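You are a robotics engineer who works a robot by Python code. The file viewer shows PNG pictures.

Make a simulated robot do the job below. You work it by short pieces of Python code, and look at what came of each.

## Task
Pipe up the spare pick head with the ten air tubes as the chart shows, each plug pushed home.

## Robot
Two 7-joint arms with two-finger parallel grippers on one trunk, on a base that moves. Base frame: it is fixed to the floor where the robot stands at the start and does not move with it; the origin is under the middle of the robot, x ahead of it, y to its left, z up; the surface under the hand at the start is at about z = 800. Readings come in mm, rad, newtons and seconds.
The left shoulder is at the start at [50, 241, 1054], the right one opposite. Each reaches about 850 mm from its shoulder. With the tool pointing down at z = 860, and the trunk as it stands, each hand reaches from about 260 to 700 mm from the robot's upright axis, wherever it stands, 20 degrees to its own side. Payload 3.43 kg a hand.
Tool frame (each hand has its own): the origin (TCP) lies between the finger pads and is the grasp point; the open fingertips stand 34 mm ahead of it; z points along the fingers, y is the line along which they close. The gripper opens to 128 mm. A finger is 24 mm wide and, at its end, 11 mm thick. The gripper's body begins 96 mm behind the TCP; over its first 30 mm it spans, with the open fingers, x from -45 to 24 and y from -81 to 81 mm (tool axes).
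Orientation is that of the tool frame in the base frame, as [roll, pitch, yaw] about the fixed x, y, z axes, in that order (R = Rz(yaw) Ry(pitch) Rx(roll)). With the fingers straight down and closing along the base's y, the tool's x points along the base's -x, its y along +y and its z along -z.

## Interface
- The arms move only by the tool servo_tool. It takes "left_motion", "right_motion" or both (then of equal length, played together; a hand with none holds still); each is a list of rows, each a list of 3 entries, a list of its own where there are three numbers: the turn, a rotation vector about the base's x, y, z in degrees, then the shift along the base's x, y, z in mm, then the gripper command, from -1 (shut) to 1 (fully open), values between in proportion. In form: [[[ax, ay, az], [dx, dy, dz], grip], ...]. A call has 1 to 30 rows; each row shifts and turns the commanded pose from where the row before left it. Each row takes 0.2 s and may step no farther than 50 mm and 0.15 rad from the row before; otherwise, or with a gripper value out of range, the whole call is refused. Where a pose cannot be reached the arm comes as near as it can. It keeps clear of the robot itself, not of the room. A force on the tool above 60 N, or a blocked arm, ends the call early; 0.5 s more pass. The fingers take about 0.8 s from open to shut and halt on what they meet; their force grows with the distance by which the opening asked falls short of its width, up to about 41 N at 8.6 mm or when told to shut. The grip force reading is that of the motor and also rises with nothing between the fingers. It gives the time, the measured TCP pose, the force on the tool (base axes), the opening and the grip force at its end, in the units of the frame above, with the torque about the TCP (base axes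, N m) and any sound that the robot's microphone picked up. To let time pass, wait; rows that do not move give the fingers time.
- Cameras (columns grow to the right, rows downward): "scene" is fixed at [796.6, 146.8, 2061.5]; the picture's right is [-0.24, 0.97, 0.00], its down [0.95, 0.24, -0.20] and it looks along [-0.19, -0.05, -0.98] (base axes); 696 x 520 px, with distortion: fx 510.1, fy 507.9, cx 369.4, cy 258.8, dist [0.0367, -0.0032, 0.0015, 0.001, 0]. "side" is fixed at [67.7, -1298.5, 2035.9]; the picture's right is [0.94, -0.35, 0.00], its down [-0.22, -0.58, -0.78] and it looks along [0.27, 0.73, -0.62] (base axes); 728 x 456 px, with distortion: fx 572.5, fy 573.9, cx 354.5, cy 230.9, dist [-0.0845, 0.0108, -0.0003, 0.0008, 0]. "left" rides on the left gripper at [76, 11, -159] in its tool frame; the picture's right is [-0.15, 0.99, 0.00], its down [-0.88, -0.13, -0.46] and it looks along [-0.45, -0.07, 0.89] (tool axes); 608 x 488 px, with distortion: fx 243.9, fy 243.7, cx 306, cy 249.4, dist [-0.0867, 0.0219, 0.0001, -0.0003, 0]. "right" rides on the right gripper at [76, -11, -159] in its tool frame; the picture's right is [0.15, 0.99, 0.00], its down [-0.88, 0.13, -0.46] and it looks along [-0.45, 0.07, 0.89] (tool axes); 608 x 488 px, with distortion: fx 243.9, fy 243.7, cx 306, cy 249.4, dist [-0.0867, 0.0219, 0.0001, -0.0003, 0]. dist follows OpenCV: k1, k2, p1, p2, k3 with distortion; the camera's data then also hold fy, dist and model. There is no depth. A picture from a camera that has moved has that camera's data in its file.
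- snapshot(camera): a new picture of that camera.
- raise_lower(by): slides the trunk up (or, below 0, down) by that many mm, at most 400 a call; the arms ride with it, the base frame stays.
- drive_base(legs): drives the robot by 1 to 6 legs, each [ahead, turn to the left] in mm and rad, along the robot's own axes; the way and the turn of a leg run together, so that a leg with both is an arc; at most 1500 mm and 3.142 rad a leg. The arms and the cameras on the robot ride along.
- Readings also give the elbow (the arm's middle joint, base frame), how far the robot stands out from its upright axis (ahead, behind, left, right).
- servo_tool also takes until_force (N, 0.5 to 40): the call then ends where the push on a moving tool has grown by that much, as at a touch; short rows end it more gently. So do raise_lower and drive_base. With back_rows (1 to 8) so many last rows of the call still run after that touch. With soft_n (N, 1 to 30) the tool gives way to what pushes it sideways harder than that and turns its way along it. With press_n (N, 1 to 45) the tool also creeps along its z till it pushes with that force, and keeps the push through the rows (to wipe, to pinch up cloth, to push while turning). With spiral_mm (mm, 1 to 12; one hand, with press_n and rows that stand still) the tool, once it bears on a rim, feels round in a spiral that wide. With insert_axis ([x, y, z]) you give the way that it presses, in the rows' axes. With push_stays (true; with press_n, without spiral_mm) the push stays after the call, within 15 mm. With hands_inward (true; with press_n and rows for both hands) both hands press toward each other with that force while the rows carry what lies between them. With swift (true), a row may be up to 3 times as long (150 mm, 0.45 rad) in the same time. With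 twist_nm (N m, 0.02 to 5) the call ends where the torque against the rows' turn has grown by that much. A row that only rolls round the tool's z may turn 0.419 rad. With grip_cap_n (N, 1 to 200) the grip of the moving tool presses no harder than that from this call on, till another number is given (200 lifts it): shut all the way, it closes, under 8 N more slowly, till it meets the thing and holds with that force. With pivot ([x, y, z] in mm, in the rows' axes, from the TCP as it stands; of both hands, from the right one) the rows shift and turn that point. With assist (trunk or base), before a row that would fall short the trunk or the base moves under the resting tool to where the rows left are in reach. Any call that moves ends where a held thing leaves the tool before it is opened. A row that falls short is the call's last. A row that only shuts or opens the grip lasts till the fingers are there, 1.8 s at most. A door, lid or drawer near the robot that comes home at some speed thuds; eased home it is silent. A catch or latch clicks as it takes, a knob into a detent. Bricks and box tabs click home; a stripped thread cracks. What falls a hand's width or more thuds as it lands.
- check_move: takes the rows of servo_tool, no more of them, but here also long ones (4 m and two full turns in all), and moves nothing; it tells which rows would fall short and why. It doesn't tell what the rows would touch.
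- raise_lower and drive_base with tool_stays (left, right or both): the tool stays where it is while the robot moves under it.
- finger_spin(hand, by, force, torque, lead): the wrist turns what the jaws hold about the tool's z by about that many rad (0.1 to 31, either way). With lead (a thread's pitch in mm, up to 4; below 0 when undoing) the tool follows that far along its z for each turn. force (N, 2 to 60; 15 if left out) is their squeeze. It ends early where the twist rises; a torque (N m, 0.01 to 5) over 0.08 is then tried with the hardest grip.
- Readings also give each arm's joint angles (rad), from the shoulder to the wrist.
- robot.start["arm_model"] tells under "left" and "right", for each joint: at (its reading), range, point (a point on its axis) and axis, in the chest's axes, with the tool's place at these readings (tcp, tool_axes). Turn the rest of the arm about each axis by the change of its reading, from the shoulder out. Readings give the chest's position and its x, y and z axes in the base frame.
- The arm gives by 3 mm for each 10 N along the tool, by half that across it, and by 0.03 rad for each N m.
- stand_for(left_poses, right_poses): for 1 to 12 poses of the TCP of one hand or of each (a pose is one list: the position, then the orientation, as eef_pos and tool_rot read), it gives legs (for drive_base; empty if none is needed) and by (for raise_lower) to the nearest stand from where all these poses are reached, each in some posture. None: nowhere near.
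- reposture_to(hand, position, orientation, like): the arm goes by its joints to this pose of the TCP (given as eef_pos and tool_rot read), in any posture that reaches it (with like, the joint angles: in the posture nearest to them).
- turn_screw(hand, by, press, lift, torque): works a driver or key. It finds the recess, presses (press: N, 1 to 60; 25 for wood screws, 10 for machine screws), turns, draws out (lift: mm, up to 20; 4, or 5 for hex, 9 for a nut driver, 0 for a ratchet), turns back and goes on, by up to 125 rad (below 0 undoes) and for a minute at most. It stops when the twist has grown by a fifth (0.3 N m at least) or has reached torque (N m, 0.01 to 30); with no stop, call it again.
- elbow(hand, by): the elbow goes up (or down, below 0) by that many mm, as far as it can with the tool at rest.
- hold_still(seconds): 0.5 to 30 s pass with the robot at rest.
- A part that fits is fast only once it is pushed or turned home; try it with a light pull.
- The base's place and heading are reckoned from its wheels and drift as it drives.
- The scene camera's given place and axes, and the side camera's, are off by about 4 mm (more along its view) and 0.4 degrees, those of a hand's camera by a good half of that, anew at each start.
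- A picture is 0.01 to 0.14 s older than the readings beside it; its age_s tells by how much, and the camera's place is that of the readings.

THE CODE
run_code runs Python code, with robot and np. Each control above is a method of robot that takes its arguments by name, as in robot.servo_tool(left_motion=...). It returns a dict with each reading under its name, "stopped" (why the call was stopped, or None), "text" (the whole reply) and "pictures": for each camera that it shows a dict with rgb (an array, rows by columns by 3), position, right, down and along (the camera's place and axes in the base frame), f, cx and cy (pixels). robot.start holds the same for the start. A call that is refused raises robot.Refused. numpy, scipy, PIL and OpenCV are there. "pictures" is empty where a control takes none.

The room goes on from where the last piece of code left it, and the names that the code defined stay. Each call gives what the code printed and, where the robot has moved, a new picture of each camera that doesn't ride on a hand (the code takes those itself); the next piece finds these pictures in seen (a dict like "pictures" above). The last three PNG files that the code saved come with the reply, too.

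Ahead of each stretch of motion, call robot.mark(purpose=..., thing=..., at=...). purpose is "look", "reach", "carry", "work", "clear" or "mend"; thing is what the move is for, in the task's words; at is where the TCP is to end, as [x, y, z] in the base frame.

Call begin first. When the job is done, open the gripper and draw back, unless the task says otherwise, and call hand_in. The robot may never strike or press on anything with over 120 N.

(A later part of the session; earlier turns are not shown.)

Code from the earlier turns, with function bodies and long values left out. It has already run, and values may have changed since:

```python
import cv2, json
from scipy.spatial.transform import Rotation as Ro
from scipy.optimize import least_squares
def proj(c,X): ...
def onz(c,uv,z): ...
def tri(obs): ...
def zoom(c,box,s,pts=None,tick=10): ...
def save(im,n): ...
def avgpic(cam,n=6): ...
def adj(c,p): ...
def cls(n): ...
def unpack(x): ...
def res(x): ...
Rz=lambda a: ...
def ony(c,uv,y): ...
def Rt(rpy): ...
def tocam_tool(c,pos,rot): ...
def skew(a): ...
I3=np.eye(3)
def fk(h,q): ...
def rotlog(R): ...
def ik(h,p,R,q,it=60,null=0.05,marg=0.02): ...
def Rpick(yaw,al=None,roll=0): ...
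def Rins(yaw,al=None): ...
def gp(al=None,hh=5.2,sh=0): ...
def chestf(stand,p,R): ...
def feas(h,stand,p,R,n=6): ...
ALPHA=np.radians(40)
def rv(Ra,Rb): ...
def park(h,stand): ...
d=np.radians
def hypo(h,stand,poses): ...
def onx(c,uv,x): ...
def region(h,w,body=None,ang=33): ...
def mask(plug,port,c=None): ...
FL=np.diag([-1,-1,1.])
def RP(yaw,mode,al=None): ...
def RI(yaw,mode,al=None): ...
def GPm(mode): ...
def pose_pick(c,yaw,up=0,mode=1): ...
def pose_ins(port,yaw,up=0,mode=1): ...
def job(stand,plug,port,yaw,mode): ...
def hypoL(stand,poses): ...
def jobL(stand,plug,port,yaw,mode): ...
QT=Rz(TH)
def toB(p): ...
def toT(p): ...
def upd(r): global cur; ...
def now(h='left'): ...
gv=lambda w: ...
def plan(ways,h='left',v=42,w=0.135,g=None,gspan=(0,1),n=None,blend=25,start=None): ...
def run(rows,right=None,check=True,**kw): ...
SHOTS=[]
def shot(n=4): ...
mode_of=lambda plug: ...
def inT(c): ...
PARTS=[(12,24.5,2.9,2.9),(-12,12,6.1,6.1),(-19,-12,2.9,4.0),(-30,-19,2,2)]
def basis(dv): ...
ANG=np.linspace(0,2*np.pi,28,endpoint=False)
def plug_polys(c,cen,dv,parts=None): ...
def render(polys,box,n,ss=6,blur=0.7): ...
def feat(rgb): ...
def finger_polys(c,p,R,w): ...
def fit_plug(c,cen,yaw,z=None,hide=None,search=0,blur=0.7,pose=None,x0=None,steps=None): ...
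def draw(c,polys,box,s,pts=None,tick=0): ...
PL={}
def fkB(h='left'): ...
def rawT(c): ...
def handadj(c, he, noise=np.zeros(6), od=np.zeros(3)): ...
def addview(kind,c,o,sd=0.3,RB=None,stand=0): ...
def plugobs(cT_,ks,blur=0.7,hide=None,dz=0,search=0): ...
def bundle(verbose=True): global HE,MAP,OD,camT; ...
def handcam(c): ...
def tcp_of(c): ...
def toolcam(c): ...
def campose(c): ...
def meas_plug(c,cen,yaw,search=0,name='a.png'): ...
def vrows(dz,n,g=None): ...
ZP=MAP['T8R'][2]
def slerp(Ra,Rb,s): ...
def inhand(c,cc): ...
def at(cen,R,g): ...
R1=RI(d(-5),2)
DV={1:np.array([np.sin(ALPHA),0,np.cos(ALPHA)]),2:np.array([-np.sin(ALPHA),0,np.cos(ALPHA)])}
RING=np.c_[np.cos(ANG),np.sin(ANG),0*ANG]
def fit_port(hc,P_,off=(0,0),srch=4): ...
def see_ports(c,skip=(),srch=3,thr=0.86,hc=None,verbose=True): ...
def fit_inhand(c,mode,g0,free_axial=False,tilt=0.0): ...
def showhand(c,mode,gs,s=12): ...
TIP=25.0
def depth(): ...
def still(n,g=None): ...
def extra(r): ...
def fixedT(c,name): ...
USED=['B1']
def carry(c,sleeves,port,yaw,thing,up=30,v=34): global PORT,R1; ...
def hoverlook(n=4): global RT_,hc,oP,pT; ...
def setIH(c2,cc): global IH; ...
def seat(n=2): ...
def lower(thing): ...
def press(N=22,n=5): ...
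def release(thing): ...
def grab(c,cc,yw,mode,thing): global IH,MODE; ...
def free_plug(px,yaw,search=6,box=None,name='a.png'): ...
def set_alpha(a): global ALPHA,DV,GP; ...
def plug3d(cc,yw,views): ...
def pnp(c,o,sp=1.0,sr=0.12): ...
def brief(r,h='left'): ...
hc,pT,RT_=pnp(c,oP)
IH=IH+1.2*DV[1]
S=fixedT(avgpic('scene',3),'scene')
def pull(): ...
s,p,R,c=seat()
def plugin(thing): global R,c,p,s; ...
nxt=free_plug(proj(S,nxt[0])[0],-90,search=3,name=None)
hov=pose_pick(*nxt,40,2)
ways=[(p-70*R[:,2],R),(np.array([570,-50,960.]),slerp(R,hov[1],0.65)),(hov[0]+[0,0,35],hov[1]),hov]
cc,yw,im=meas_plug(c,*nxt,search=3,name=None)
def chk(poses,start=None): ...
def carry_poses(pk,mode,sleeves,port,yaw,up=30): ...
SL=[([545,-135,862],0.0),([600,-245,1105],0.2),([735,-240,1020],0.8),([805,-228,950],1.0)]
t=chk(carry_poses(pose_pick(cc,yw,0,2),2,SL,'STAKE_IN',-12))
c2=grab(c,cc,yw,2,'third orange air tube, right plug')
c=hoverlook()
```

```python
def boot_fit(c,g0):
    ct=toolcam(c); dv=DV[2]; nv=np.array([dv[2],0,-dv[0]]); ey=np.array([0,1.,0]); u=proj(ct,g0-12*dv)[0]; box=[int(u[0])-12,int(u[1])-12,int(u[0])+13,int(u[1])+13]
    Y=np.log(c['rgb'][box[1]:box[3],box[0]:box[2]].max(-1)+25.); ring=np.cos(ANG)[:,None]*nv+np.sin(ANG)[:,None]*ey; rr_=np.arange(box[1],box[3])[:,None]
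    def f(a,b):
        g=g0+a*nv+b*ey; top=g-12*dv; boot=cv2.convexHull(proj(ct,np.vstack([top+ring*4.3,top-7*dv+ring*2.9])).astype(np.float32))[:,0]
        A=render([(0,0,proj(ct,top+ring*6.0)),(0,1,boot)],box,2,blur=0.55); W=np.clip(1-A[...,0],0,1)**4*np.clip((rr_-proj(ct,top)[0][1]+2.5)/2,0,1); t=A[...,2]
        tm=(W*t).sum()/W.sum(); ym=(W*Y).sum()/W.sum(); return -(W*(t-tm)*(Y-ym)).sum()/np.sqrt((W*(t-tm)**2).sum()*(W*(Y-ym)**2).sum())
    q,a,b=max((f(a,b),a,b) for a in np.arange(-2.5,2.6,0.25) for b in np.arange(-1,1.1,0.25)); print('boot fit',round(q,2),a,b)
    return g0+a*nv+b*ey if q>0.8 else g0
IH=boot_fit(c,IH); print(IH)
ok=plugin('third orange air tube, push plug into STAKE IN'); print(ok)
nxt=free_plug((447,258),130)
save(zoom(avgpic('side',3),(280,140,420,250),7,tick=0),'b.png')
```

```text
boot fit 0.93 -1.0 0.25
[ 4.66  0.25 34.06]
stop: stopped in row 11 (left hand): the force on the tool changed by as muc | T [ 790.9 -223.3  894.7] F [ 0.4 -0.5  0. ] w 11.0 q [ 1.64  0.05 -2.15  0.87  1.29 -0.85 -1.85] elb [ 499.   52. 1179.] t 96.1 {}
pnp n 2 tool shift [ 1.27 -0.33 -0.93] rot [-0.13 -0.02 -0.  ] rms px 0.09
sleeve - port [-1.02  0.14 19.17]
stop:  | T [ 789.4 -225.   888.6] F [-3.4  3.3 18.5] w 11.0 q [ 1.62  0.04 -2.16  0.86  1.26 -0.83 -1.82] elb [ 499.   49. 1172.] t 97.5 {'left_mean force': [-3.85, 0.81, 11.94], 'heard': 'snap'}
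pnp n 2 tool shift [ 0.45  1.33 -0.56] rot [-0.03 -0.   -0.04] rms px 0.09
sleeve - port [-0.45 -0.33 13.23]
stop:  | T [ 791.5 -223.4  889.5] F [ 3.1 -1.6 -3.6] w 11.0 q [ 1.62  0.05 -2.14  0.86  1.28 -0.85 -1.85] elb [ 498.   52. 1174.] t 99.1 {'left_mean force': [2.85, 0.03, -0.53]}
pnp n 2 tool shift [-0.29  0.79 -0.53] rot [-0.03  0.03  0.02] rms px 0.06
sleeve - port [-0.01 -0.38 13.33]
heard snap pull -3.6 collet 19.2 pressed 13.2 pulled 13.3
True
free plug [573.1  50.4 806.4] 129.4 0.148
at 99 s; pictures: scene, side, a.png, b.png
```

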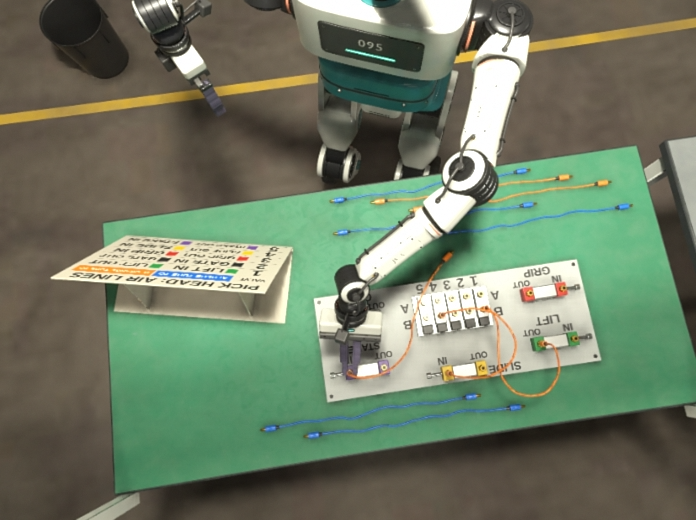

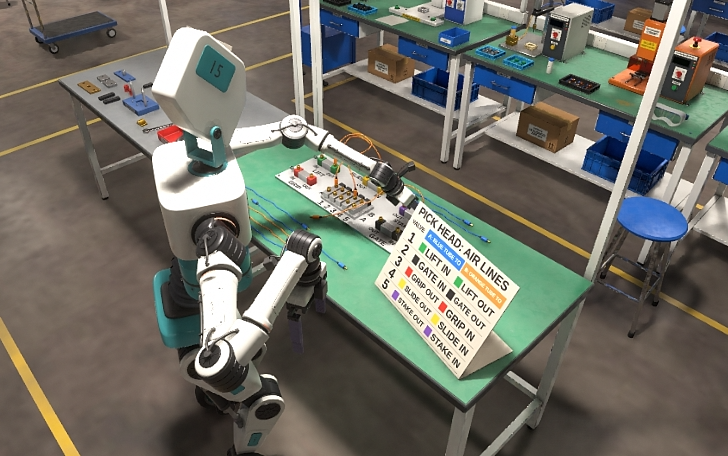

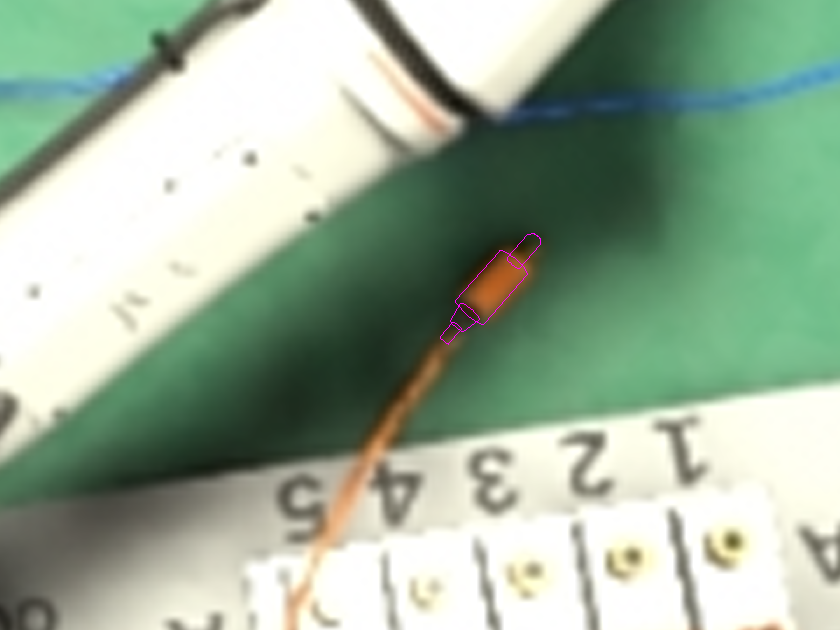

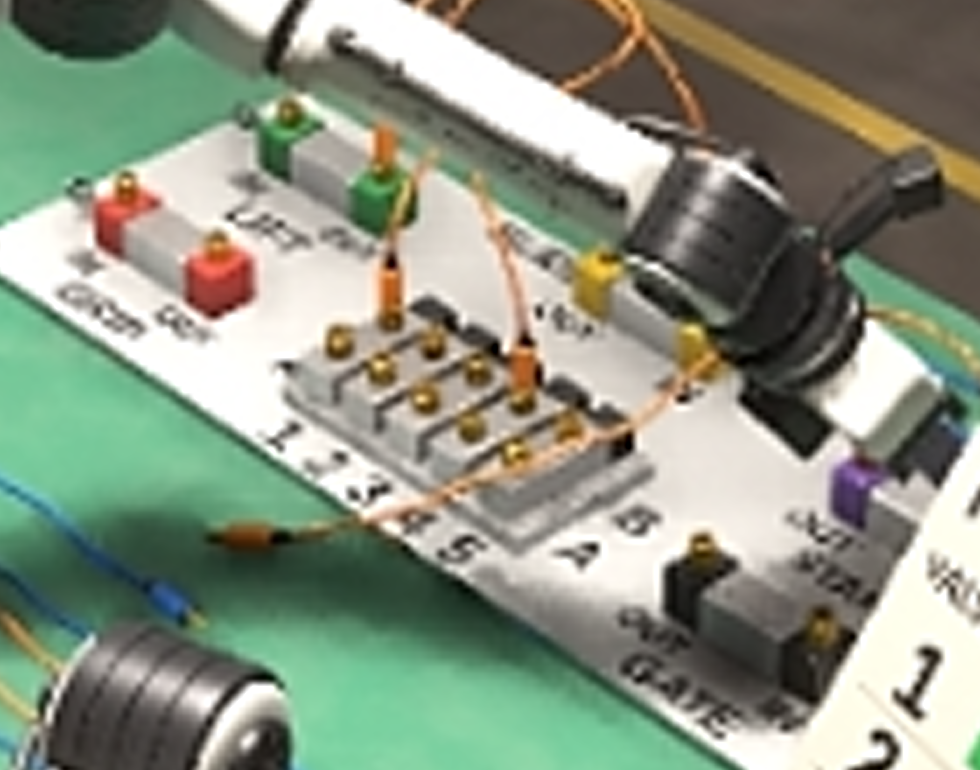

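```python
def dvec(yw,pt): return np.array([np.cos(yw)*np.cos(pt),np.sin(yw)*np.cos(pt),-np.sin(pt)])
def fit_multi(views,cc,yw,hides=None,wts=None,pt=0.0):
    x=np.r_[cc,yw*25,pt*25]; pose=lambda x:(x[:3],dvec(x[3]/25,x[4]/25)); hides=hides or [None]*len(views); wts=wts or [1]*len(views)
    for outer in range(2):
        D=[]
        for v,hd in zip(views,hides):
            al=np.vstack([h for _,i,h in plug_polys(v,*pose(x)) if i<3]); m=4; box=[int(al[:,0].min())-m,int(al[:,1].min())-m,int(al[:,0].max())+m+1,int(al[:,1].max())+m+1]
            W=np.zeros((box[3]-box[1],box[2]-box[0]),np.uint8); cv2.fillConvexPoly(W,np.round(cv2.convexHull(al)[:,0]-box[:2]).astype(np.int32),1); W=cv2.dilate(W,cv2.getStructuringElement(cv2.MORPH_ELLIPSE,(9,9)))
            for h in hd or []:
                H=np.zeros_like(W); cv2.fillConvexPoly(H,np.round(h-box[:2]).astype(np.int32),1); W[cv2.dilate(H,np.ones((3,3),np.uint8))>0]=0
            W=W>0; D.append((v,box,W,feat(v['rgb'][box[1]:box[3],box[0]:box[2]])[W]))
        def f(x):
            out=[]
            for (v,box,W,Y),wt in zip(D,wts):
                A=render(plug_polys(v,*pose(x)),box,4)[W]; A=np.c_[A[:,0],A[:,1],A[:,2]+A[:,4],A[:,3]]
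                out.append(wt*(A@np.linalg.solve(A.T@A+1e-3*np.eye(4),A.T@Y)-Y).ravel())
            return np.concatenate(out)
        for it in range(15):
            r0=f(x); J=np.stack([(f(x+0.5*e)-f(x-0.5*e)) for e in np.eye(5)],1); dx=-np.linalg.solve(J.T@J+1e-4*np.eye(5),J.T@r0); dx*=min(1,2/np.abs(dx).max()); x+=dx
            if np.abs(dx).max()<0.03: break
    c_,dv=pose(x); print('3d plug',c_.round(1),'yaw',round(np.degrees(x[3]/25),1),'pitch',round(np.degrees(x[4]/25),1))
    ims=[]
    for v in views:
        u=proj(v,c_)[0]; hw=max(16,int(45*v['f']/np.linalg.norm(c_-v['position']))); ims.append(cv2.resize(draw(v,[h for _,_,h in plug_polys(v,c_,dv)],(int(u[0])-hw,int(u[1])-hw,int(u[0])+hw,int(u[1])+hw),180/hw),(360,360)))
    return c_,x[3]/25,x[4]/25,np.hstack(ims)
def fixed2(): return [fixedT(avgpic('scene',3),'scene'),fixedT(avgpic('side',3),'side')]
c3,y3,p3,im=fit_multi(fixed2(),*nxt); save(im,'a.png')
SL=[([578,40,868],0.08),([610,-30,955],0.55),([685,-40,945],0.98)]
for al in (48,52):
  set_alpha(al)
  for y in (129,120,112):
    hov=pose_pick(nxt[0],d(y),42,1)
    print(al,y,chk([(p-80*R[:,2],R),(np.array([660,-90,1010.]),slerp(R,hov[1],0.55)),hov]+carry_poses(pose_pick(nxt[0],d(y),0,1),1,SL,'B5',8)))
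```

```text
3d plug [574.4  49.1 809.9] yaw 130.1 pitch 6.3
48 129 every row is in reach
48 120 every row is in reach
48 112 every row is in reach
52 129 every row is in reach
52 120 every row is in reach
52 112 every row is in reach
at 99 s; pictures: scene, side, a.png
```

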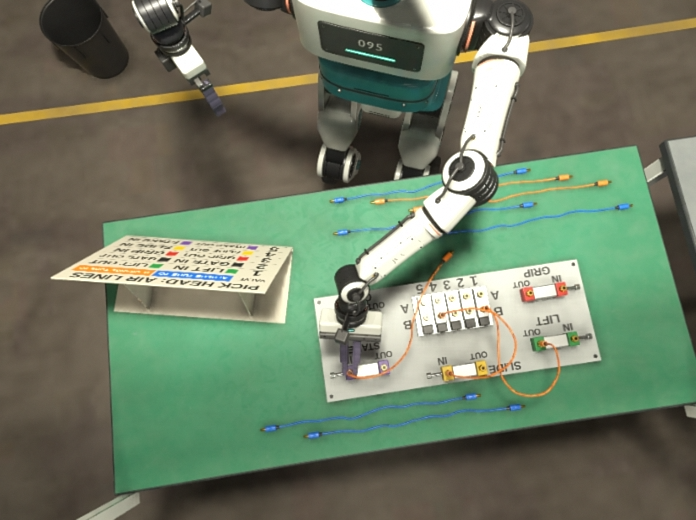

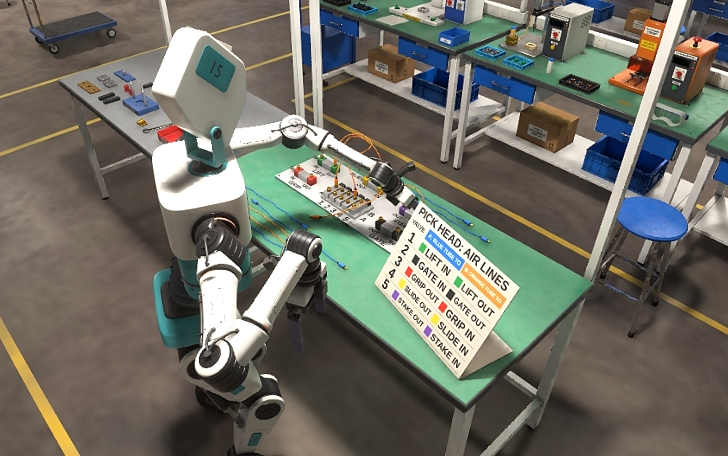

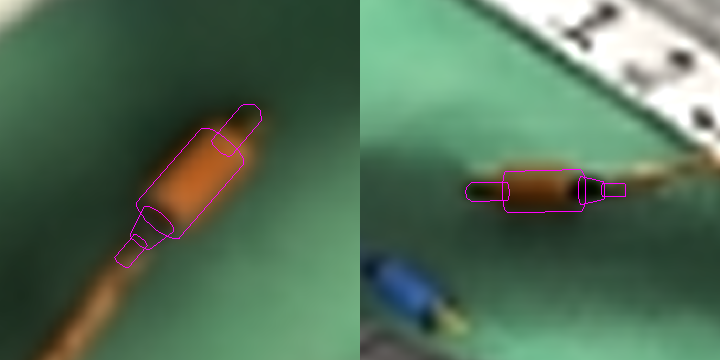

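```python
release('third orange air tube, plug in STAKE IN')
set_alpha(48)
hov=pose_pick(nxt[0],d(124),42,1)
robot.mark(purpose='reach',thing='third orange air tube, second plug',at=toB(hov[0]-[0,0,42]).tolist())
ways=[(p-80*R[:,2],R),(np.array([655,-100,1000.]),slerp(R,hov[1],0.5)),(hov[0]+[5,-15,65],hov[1]),hov]
r=run(plan(ways,g=gv(28),gspan=(0.4,0.8)))
c=shot(); cc,yw,im=meas_plug(c,*nxt,search=4,name=None)
hc=handcam(c); pp,RR=campose(c); fp=finger_polys(hc,pp,RR,c['w']+1)
F2=fixed2()
c3,y3,p3,im3=fit_multi([hc,F2[1]],cc,yw,[fp,None]); 
save(np.hstack([im[:360],im3]),'a.png')
# the same hand-camera fit on the two plugs that lay flat, for comparison
def pitchfit(c,cc,yw):
    hc=handcam(c); pp,RR=campose(c); fp=finger_polys(hc,pp,RR,c['w']+1)
    x,(c_,dv),er=fit_plug(hc,cc,yw,hide=fp,pose=lambda x:(np.array([x[0],x[1],ZP+12*abs(np.sin(x[3]/25))]),dvec(x[2]/25,x[3]/25)),x0=[cc[0],cc[1],yw*25,1.0]); print('pitch fit',c_.round(1),np.degrees(x[2:]/25).round(1),round(er,3))
pitchfit(c,cc,yw)
hv=[x for x in SHOTS if x['w']>25 and x['RB'][2,0]>0]
pitchfit(hv[0],[637.5,494.3,ZP],d(103)); pitchfit(hv[1],[586.6,211.9,ZP],d(109))
```

```text
stop:  | T [ 791.2 -223.6  889.3] F [-0.5 -0.7  0.9] w 21.3 q [ 1.62  0.05 -2.14  0.85  1.28 -0.85 -1.85] elb [ 499.   53. 1175.] t 100.8 {'left_mean force': [0.12, -0.17, 0.28]}
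stop:  | T [580.2  36.5 880. ] F [-0.8 -0.8  0. ] w 27.9 q [ 1.65  0.32 -2.16  1.09  1.98 -1.84  0.08] elb [ 519.  133. 1181.] t 105.9 {}
plug [572.5  52.6 806.4] 127.1 was [573.1  50.4 806.4] 129.4 err 0.136
3d plug [573.5  51.6 810.4] yaw 127.4 pitch 8.1
pitch fit [573.   52.1 808. ] [127.4   7.6] 0.131
pitch fit [637.6 494.2 807.8] [102.5  -6.8] 0.155
pitch fit [586.6 211.8 807.3] [109.   -4.1] 0.186
at 106 s; pictures: scene, side, a.png
```

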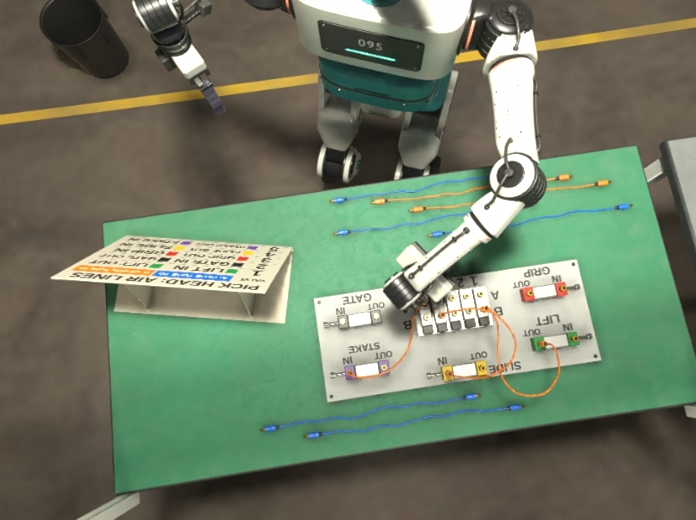

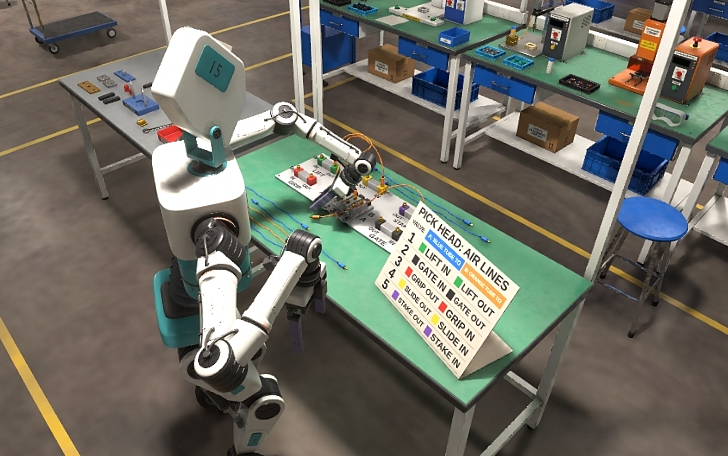

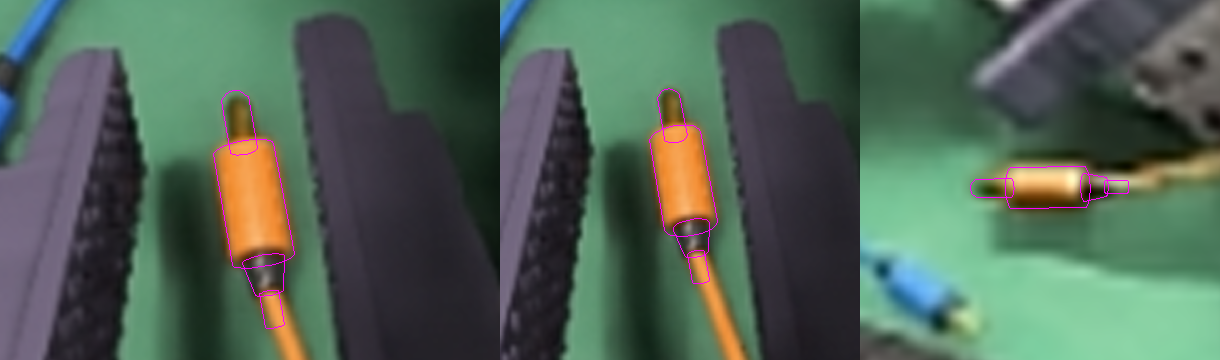

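```python
for k in ('T4R','T1R','T2R','T9R','T5L','T4L'):
    try: fit_multi(F2,MAP[k],PL[k][1])
    except Exception as e: print(k,e)
Dd=fixedT(avgpic('side',10),'side')
u=proj(Dd,c3)[0]; box=(int(u[0])-14,int(u[1])-9,int(u[0])+26,int(u[1])+9)
ims=[zoom(Dd,box,18,tick=0)]
for pt in (4,9,14):
    cz=ZP+12*np.sin(d(pt)); cx_=onz(hc,proj(hc,c3)[0],cz)[0]
    ims.append(draw(Dd,[h for _,_,h in plug_polys(Dd,cx_,dvec(y3,d(pt)),PARTS[:3]+[(-45,-19,2,2)])],box,18))
save(np.vstack([np.hstack(ims[:2]),np.hstack(ims[2:])]),'a.png')
```

```text
3d plug [ 470.1 -198.   807.5] yaw -89.8 pitch -0.1
3d plug [ 382.8 -194.1  804.1] yaw -92.5 pitch 6.3
3d plug [401.3 -90.  800.9] yaw -90.7 pitch -0.5
3d plug [ 913.9 -429.5  809.1] yaw -88.9 pitch -0.2
3d plug [509.2 516.5 801.4] yaw 88.5 pitch -10.2
3d plug [463.5 264.8 815.7] yaw 104.0 pitch -22.8
at 106 s; pictures: a.png
```

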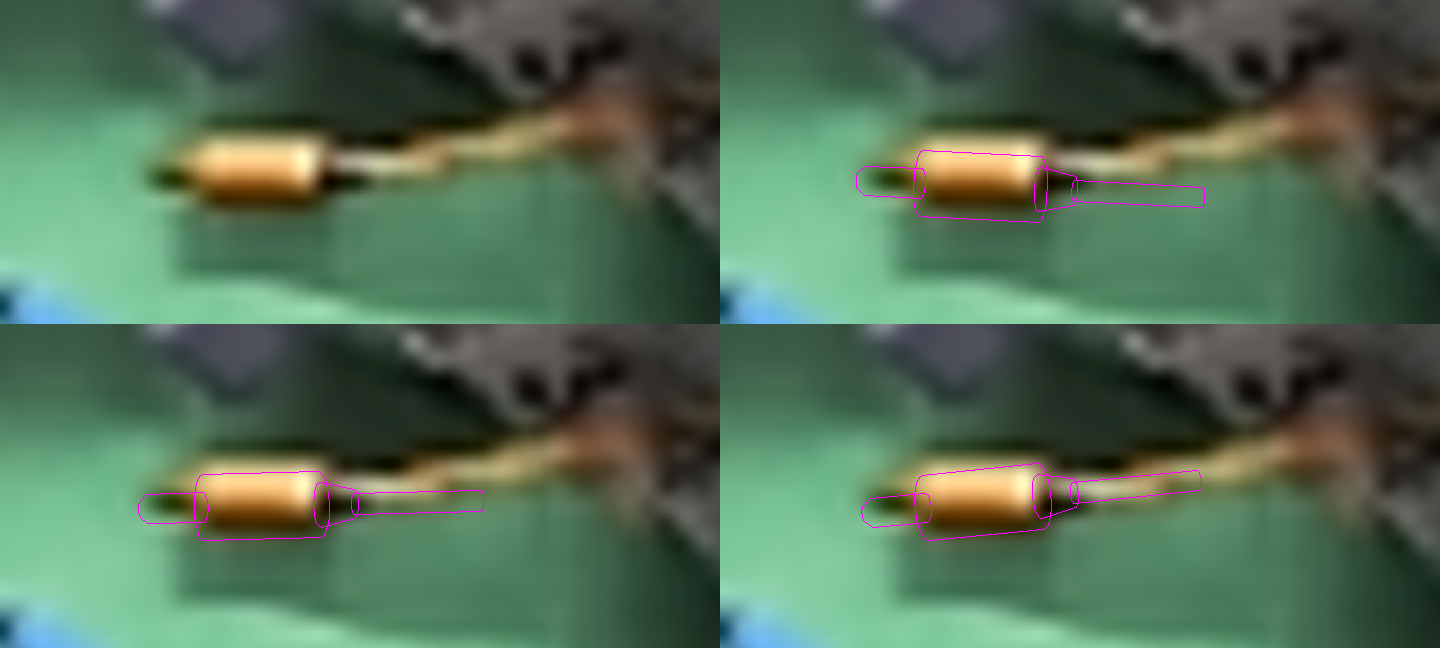

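```python
def pose_pick3(cc,yw,pt,mode,up=0,hh=5.0):
    R=Ro.from_rotvec(np.array([-np.sin(yw),np.cos(yw),0])*pt).as_matrix()@RP(yw,mode); g=(FL if mode==2 else I3)@gp(hh=hh,sh=3.0); return np.array(cc)+[0,0,up]-R@g,R
def grab3(c,cc,yw,pt,mode,thing,hh=6.0):
    global IH,MODE
    tgt=pose_pick3(cc,yw,pt,mode,0,hh); robot.mark(purpose='reach',thing=thing,at=toB(tgt[0]).tolist())
    rows=plan([(tgt[0]+[0,0,18],tgt[1]),tgt],v=14,blend=8,start=campose(c))
    r=run(rows+[[[0,0,0],[0,0,0],-1]]); c2=shot(2); MODE=mode; IH=inhand(c2,cc); print('IH',IH,'axis in tool',tgt[1].T@dvec(yw,pt),DV[mode])
    assert 9.5<r['left_grip_width']<12.5,'grip width'
    return c2
set_alpha(40)
cg=onz(hc,proj(hc,c3)[0],809.8)[0]
c2=grab3(c,cg,d(126),d(10),1,'third orange air tube, second plug')
carry(c2,SL,'B5',5,'third orange air tube, plug for valve 5 B')
c=hoverlook()
S=fixedT(avgpic('scene',6),'scene'); Dd=fixedT(avgpic('side',6),'side'); ims=[]
for v in (S,Dd):
    cen=pT+RT_@IH; u=proj(v,cen)[0]; box=(int(u[0])-16,int(u[1])-16,int(u[0])+16,int(u[1])+16)
    ims+=[zoom(v,box,12,tick=0),draw(v,[h for _,_,h in plug_polys(v,cen,RT_@DV[1])]+finger_polys(v,pT,RT_,12.5),box,12)]
save(np.hstack(ims),'b.png')
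```

```text
stop:  | T [584.8  35.7 838.5] F [-0.3 -0.9 -0.1] w 11.3 q [ 1.57  0.33 -2.15  1.05  1.94 -1.76  0.09] elb [ 523.  133. 1159.] t 108.0 {}
IH [-4.62  0.   33.64] axis in tool [ 0.64 -0.    0.77] [0.64 0.   0.77]
stop:  | T [691.5 -32.9 919.6] F [-0.1 -0.1 -0.5] w 11.6 q [ 1.85  0.61 -2.16  1.85  0.95 -1.25  1.92] elb [ 515.  223. 1231.] t 111.8 {}
['A1', 'A2', 'B2', 'A3', 'B3', 'A4', 'GATE_OUT', 'GATE_IN', 'GRIP_OUT', 'SLIDE_OUT', 'STAKE_OUT']
pnp n 11 tool shift [ 0.3  -1.57 -0.82] rot [-0.03  0.19  0.08] rms px 0.32
tip - port [-1.52  1.03 14.46] axis [-0. -0. -1.]
at 112 s; pictures: scene, side, a.png, b.png
```

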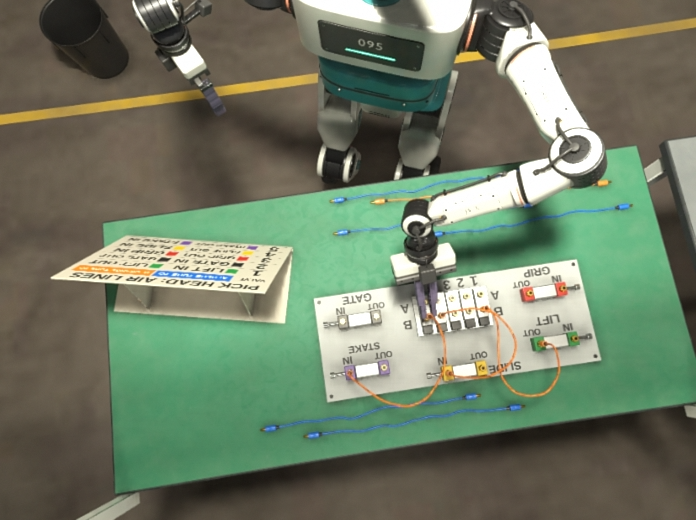

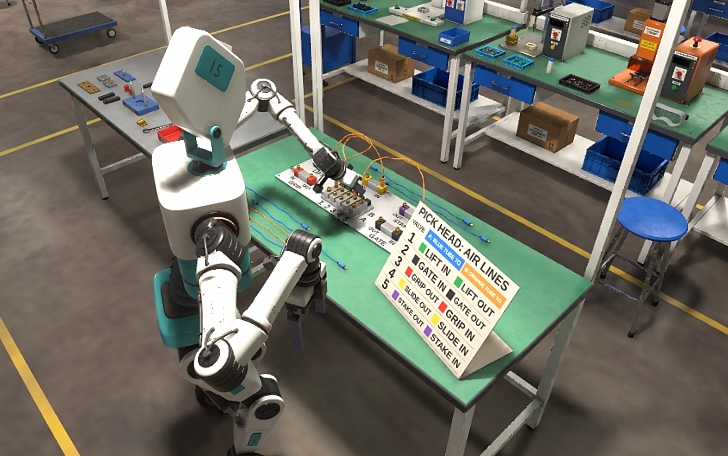

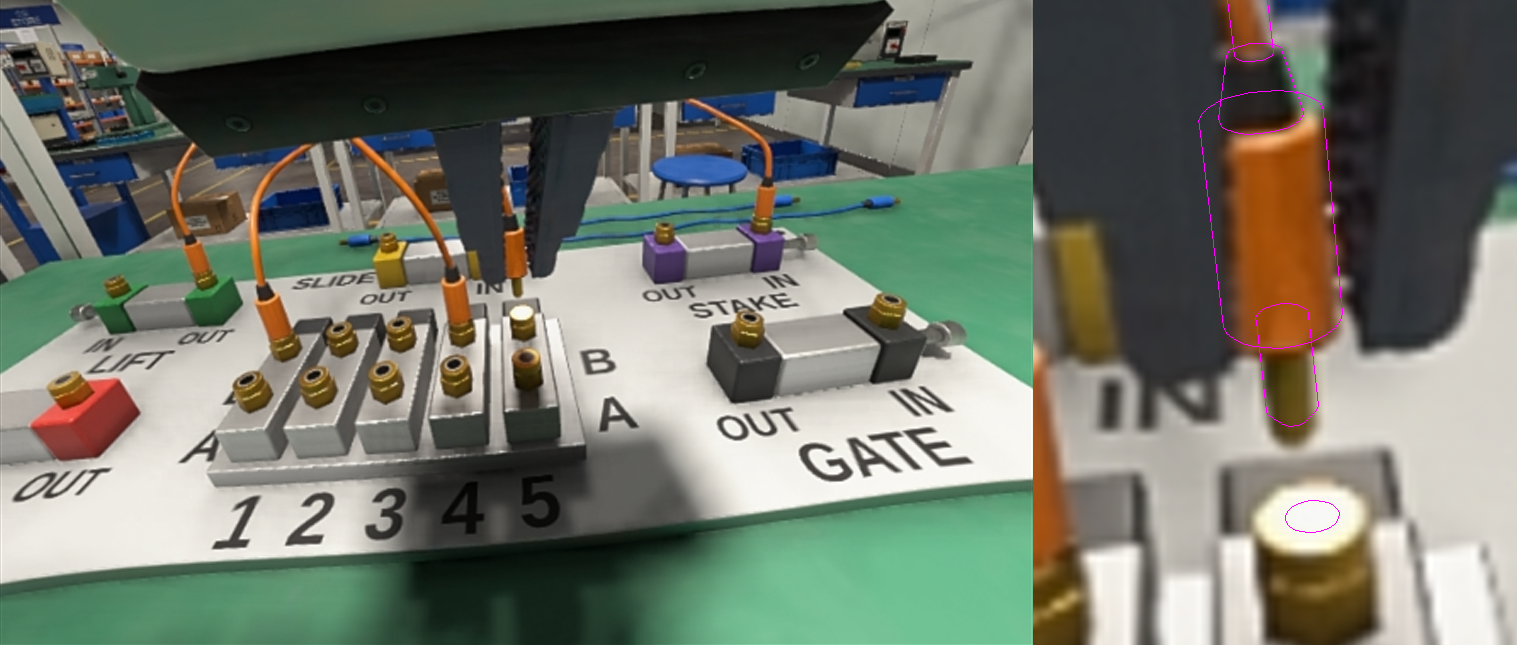

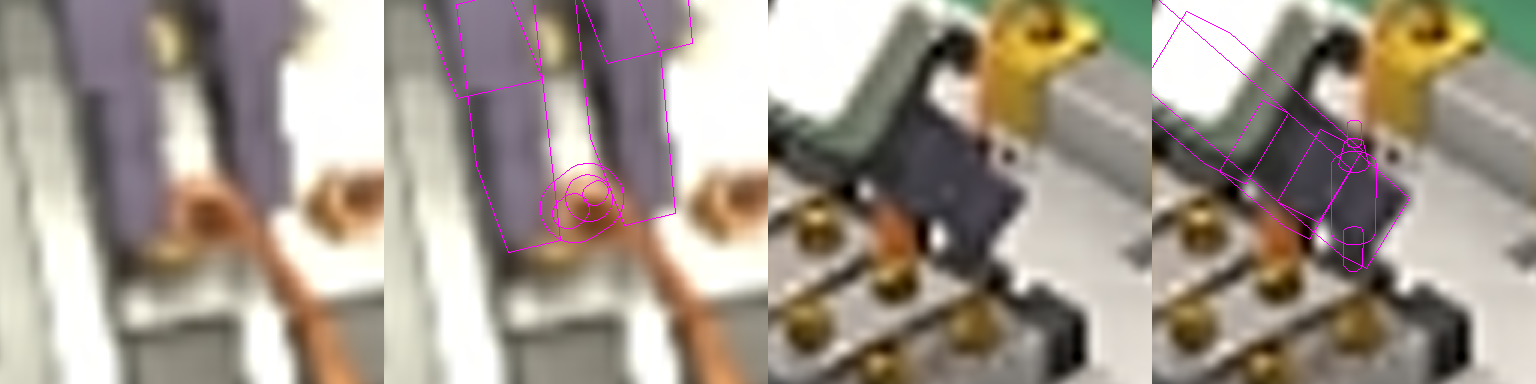

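```python
nv=np.array([np.cos(ALPHA),0,-np.sin(ALPHA)]); IH=IH-0.6*nv+1.6*DV[1]
set_alpha(43); R1=RI(d(5),1)
ok=plugin('third orange air tube, push plug into valve 5 B'); print(ok)
F2=fixed2()
save(zoom(F2[0],(330,270,590,430),5,tick=10),'a.png'); save(zoom(F2[1],(310,115,450,225),8,tick=10),'b.png')
```

```text
stop: stopped in row 11 (left hand): the force on the tool changed by as muc | T [691.6 -34.6 899.9] F [-0.8  0.2  0.3] w 11.6 q [ 1.79  0.57 -2.18  1.85  0.84 -1.28  2.02] elb [ 517.  210. 1217.] t 114.4 {}
pnp n 11 tool shift [-0.08 -0.45 -0.42] rot [-0.07  0.05  0.08] rms px 0.33
sleeve - port [ 0.3  -0.12 19.52]
stop:  | T [689.6 -35.3 892.9] F [-6.9  1.9 17.4] w 11.6 q [ 1.76  0.57 -2.19  1.84  0.8  -1.28  2.04] elb [ 520.  208. 1213.] t 115.7 {'left_mean force': [-4.93, 0.36, 12.44], 'heard': 'snap'}
drop GRIP_OUT 1.1
pnp n 10 tool shift [-0.58  0.    0.21] rot [-0.03  0.07 -0.01] rms px 0.26
sleeve - port [-0.15 -0.03 13.08]
stop:  | T [691.8 -34.7 894.2] F [-5.2  0.9 -5.9] w 11.6 q [ 1.77  0.58 -2.17  1.84  0.83 -1.27  2.  ] elb [ 518.  215. 1214.] t 117.2 {'left_mean force': [-2.78, -0.74, -3.76]}
pnp n 11 tool shift [-0.75 -0.59  0.37] rot [ 0.02  0.09 -0.01] rms px 0.34
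sleeve - port [-0.3   0.09 13.31]
heard snap pull -5.9 collet 19.5 pressed 13.1 pulled 13.3
True
at 117 s; pictures: scene, side, a.png, b.png
```

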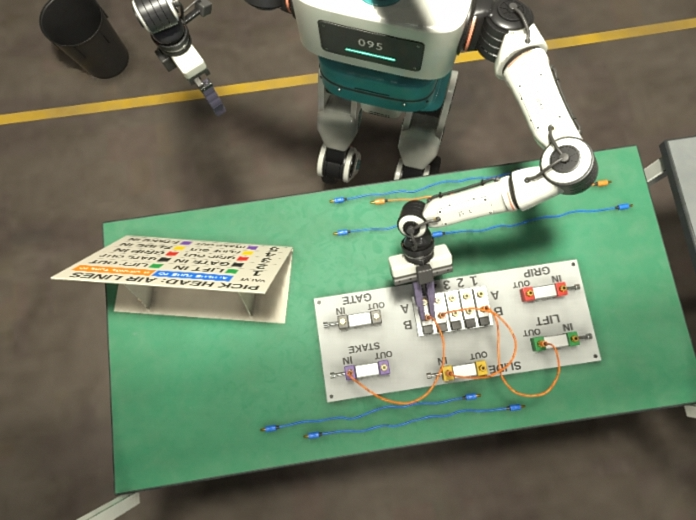

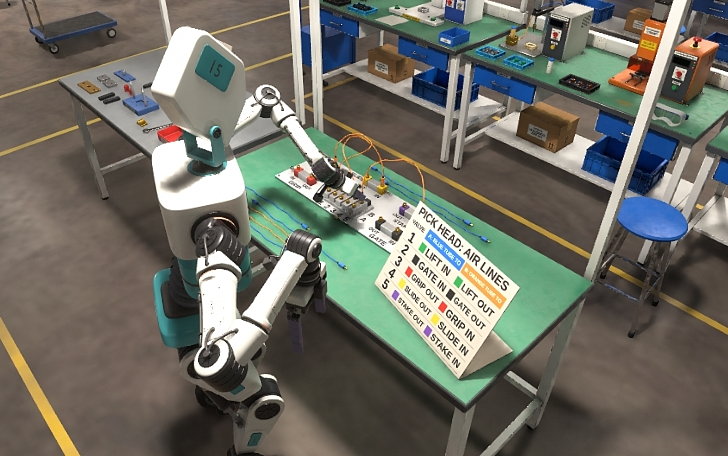

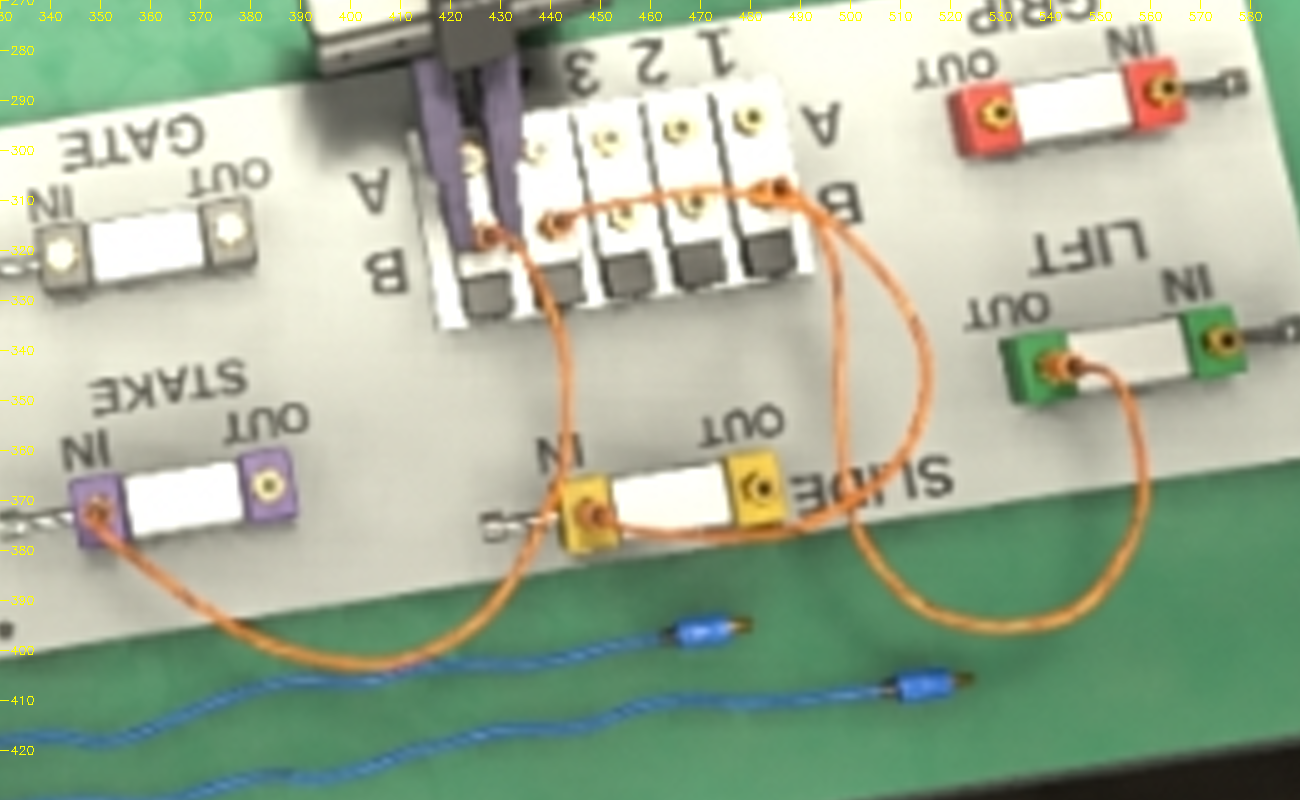

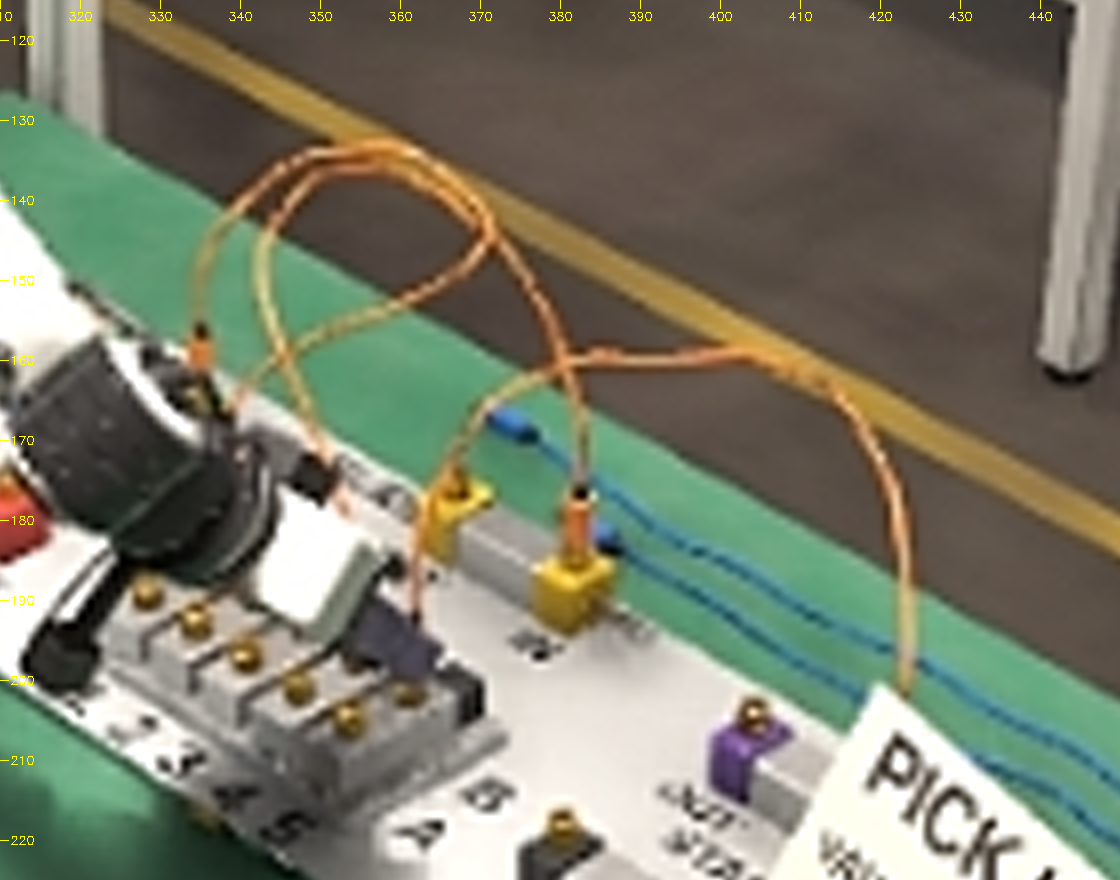

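```python
from scipy.interpolate import CubicSpline
from scipy.spatial import cKDTree
def dens(pl,n=400):
    pl=np.array(pl,float); s=np.r_[0,np.cumsum(np.linalg.norm(np.diff(pl,axis=0),axis=1))]; return CubicSpline(s,pl)(np.linspace(0,s[-1],n))
def fit_arch(a,b,views,polys,init=None):
    A=MAP[a]+[0,0,32];B=MAP[b]+[0,0,32]; K=8; t=np.linspace(0,1,K+2); tt=np.linspace(0,1,90)
    sp=dens(polys[0]); guess=np.array([onz(views[0],sp[int(q*399)],890+130*np.sin(np.pi*q)**0.6)[0] for q in t[1:-1]])
    def curve(x): return CubicSpline(t,np.vstack([A,x.reshape(-1,3),B]),bc_type=((1,[0,0,436.]),(1,[0,0,-436.])))(tt)
    def f(x):
        C=curve(x); r=[]
        for v,pl in zip(views,polys):
            U=dens(proj(v,C),900); r.append(cKDTree(U).query(np.array(pl,float))[0])
        seg=np.linalg.norm(np.diff(C,axis=0),axis=1); r.append((seg-436/89)*1.0); r.append(np.diff(C,2,axis=0).ravel()*0.5); return np.concatenate(r)
    s=least_squares(f,guess.ravel(),diff_step=1e-4); C=curve(s.x); print(a,b,'rms',np.sqrt(np.mean(s.fun[:sum(map(len,polys))]**2)).round(2),'len',np.linalg.norm(np.diff(C,axis=0),axis=1).sum().round()); print(C[::8].round().astype(int).tolist()); return C
zs=lambda x0,y0,s,pts:[(x0+a/s,y0+b/s) for a,b in pts]
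ARCH={}
ARCH['B1']=fit_arch('B1','LIFT_OUT',F2,[zs(330,270,5,[(780,188),(820,208),(838,270),(841,380),(843,480),(868,550),(920,608),(1000,628),(1080,610),(1130,555),(1146,480),(1135,410),(1110,372),(1075,364)]),zs(310,115,8,[(238,400),(280,355),(340,325),(410,298),(470,265),(490,225),(455,185),(400,152),(340,150),(280,170),(225,222),(202,280),(201,325)])])
ARCH['B4']=fit_arch('B4','SLIDE_IN',F2,[zs(330,270,5,[(558,220),(620,200),(700,189),(790,196),(860,240),(910,305),(928,375),(905,450),(850,500),(790,528),(720,536),(640,531),(600,519)]),zs(310,115,8,[(345,510),(310,425),(278,350),(261,280),(275,215),(320,175),(380,167),(440,195),(500,250),(550,325),(577,410),(582,490)])])
ARCH['B5']=fit_arch('B5','STAKE_IN',F2,[zs(330,270,5,[(490,232),(520,245),(548,295),(566,370),(565,460),(540,540),(500,605),(440,650),(370,667),(290,652),(220,618),(150,565),(98,518)]),zs(310,115,8,[(416,615),(421,540),(450,465),(500,397),(570,362),(660,358),(750,355),(825,385),(875,455),(902,540),(908,630),(905,690)])])
save(zoom(F2[1],(100,170,330,456),4,tick=20),'a.png')
```

```text
B1 LIFT_OUT rms 0.41 len 444.0
[[717, 105, 890], [736, 111, 923], [771, 109, 940], [809, 99, 948], [848, 91, 952], [887, 99, 953], [913, 128, 954], [915, 167, 960], [894, 199, 963], [860, 218, 953], [830, 225, 928], [816, 222, 892]]
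B4 SLIDE_IN rms 0.37 len 444.0
[[717, 3, 890], [717, 13, 928], [717, 35, 961], [723, 64, 988], [741, 94, 1007], [774, 114, 1015], [813, 116, 1017], [844, 96, 1005], [860, 67, 983], [863, 37, 957], [859, 10, 928], [851, -2, 892]]
B5 STAKE_IN rms 0.41 len 443.0
[[717, -31, 890], [730, -24, 926], [757, -18, 953], [793, -20, 971], [830, -30, 976], [864, -52, 973], [887, -84, 975], [892, -122, 969], [879, -158, 956], [858, -188, 942], [833, -213, 923], [816, -227, 892]]
at 117 s; pictures: a.png
```

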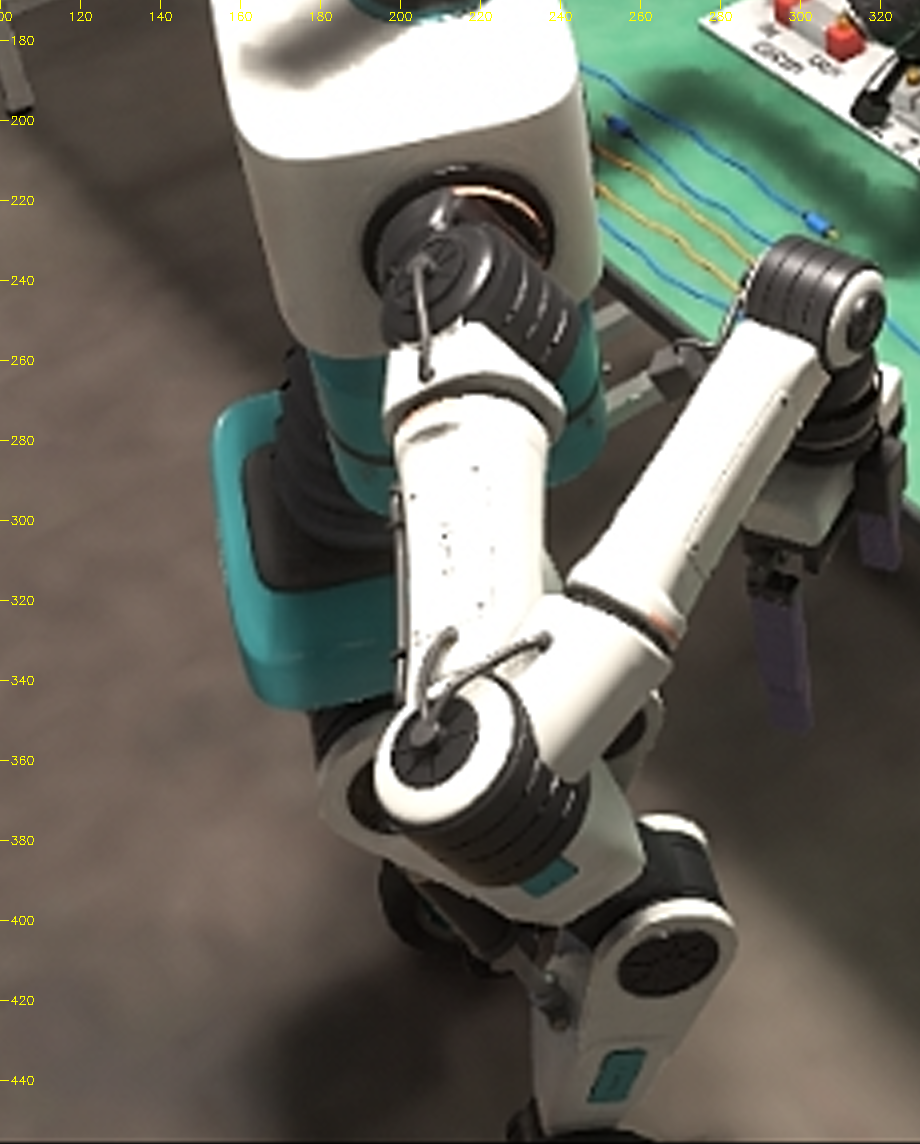

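```python
def hoverlook(n=4):
    global hc,pT,RT_,oP,IH
    c=shot(n); oP=see_ports(c,skip=USED,verbose=False); print(list(oP)); hc,pT,RT_=pnp(c,oP)
    if MODE==2: IH=boot_fit(c,IH)
    print('tip - port',(pT+RT_@(IH+TIP*DV[MODE])-MAP[PORT]).round(2),'axis',(RT_@DV[MODE]).round(3))
    a=zoom(c,(0,0,608,380),1.45,None,0); u=proj(hc,pT+RT_@IH)[0]; box=(int(u[0])-27,int(u[1])-(52 if MODE==1 else 25),int(u[0])+27,int(u[1])+(28 if MODE==1 else 55))
    b=draw(hc,[h for _,_,h in plug_polys(hc,pT+RT_@IH,RT_@DV[MODE])]+[proj(hc,MAP[PORT]+RING*3.1)],box,552/80)
    if MODE==1: a=a[::-1,::-1]; b=b[::-1,::-1]
    save(np.hstack([a[:550],b[:550]]),'a.png'); return c
def goto_pick(nx,mode,vias,thing,up=40,w=28,back=70):
    global c,cc,yw
    p,R=now(); hov=pose_pick(nx[0],nx[1],up,mode)
    robot.mark(purpose='reach',thing=thing,at=toB(hov[0]-[0,0,up]).tolist())
    ways=[(p-back*R[:,2],R)]+[(np.array(v,float),slerp(R,hov[1],f)) for v,f in vias]+[(hov[0]+[0,0,35],hov[1]),hov]
    run(plan(ways,g=gv(w),gspan=(0.4,0.8)))
    c=shot(); cc,yw,im=meas_plug(c,*nx,search=3,name='b.png')
    assert np.linalg.norm(cc-nx[0])<7 and abs(yw-nx[1])<d(8),'plug not where expected'
release('third orange air tube, plug in valve 5 B')
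set_alpha(40)
nxt=free_plug(proj(F2[0],MAP['T5R'])[0],-90,search=3,name=None)
goto_pick(nxt,2,[([550,20,965],0.65)],'blue air tube, right plug')
SL=[([520,45,862],0.08),([610,100,930],0.65),([672,105,925],1.0)]
t=chk(carry_poses(pose_pick(cc,yw,0,2),2,SL,'A1',0)); print(t); assert t.startswith('every')
c2=grab(c,cc,yw,2,'blue air tube, right plug')
carry(c2,SL,'A1',0,'blue air tube, plug for valve 1 A')
c=hoverlook()
```

```text
stop:  | T [692.2 -34.9 894.7] F [-0.4  0.9  1.7] w 21.6 q [ 1.77  0.58 -2.17  1.84  0.84 -1.27  2.  ] elb [ 518.  214. 1214.] t 118.7 {'left_mean force': [-1.35, -0.34, -1.2]}
free plug [510.7  37.8 806.4] -89.9 0.135
stop:  | T [511.  61. 870.] F [ 0.5  0.2 -0.2] w 28.5 q [ 1.76  1.58 -2.31  2.08  2.3  -0.54 -1.36] elb [ 346.  453. 1161.] t 122.5 {}
plug [509.8  40.1 806.4] -90.7 was [510.7  37.8 806.4] -89.9 err 0.115
every row is in reach
stop:  | T [511.1  59.1 834.6] F [0.  0.9 0.1] w 11.1 q [ 1.67  1.49 -2.34  2.02  2.43 -0.45 -1.52] elb [ 366.  441. 1157.] t 124.4 {}
hh 2.57 sh 3.44
stop:  | T [653.3 102.2 919.5] F [0.4 0.3 0.1] w 11.0 q [ 1.81  1.2  -2.1   2.23  0.72 -1.25 -1.49] elb [ 440.  381. 1187.] t 128.7 {}
['A2', 'B2', 'A3', 'B3', 'A4', 'A5', 'GATE_OUT', 'GRIP_OUT', 'GRIP_IN', 'LIFT_IN', 'SLIDE_OUT', 'STAKE_OUT']
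pnp n 12 tool shift [0.06 0.39 0.18] rot [ 0.08 -0.16  0.05] rms px 0.14
boot fit 0.94 1.25 0.0
tip - port [ 0.61 -1.86 17.58] axis [ 0.  0. -1.]
at 129 s; pictures: scene, side, b.png, a.png
```

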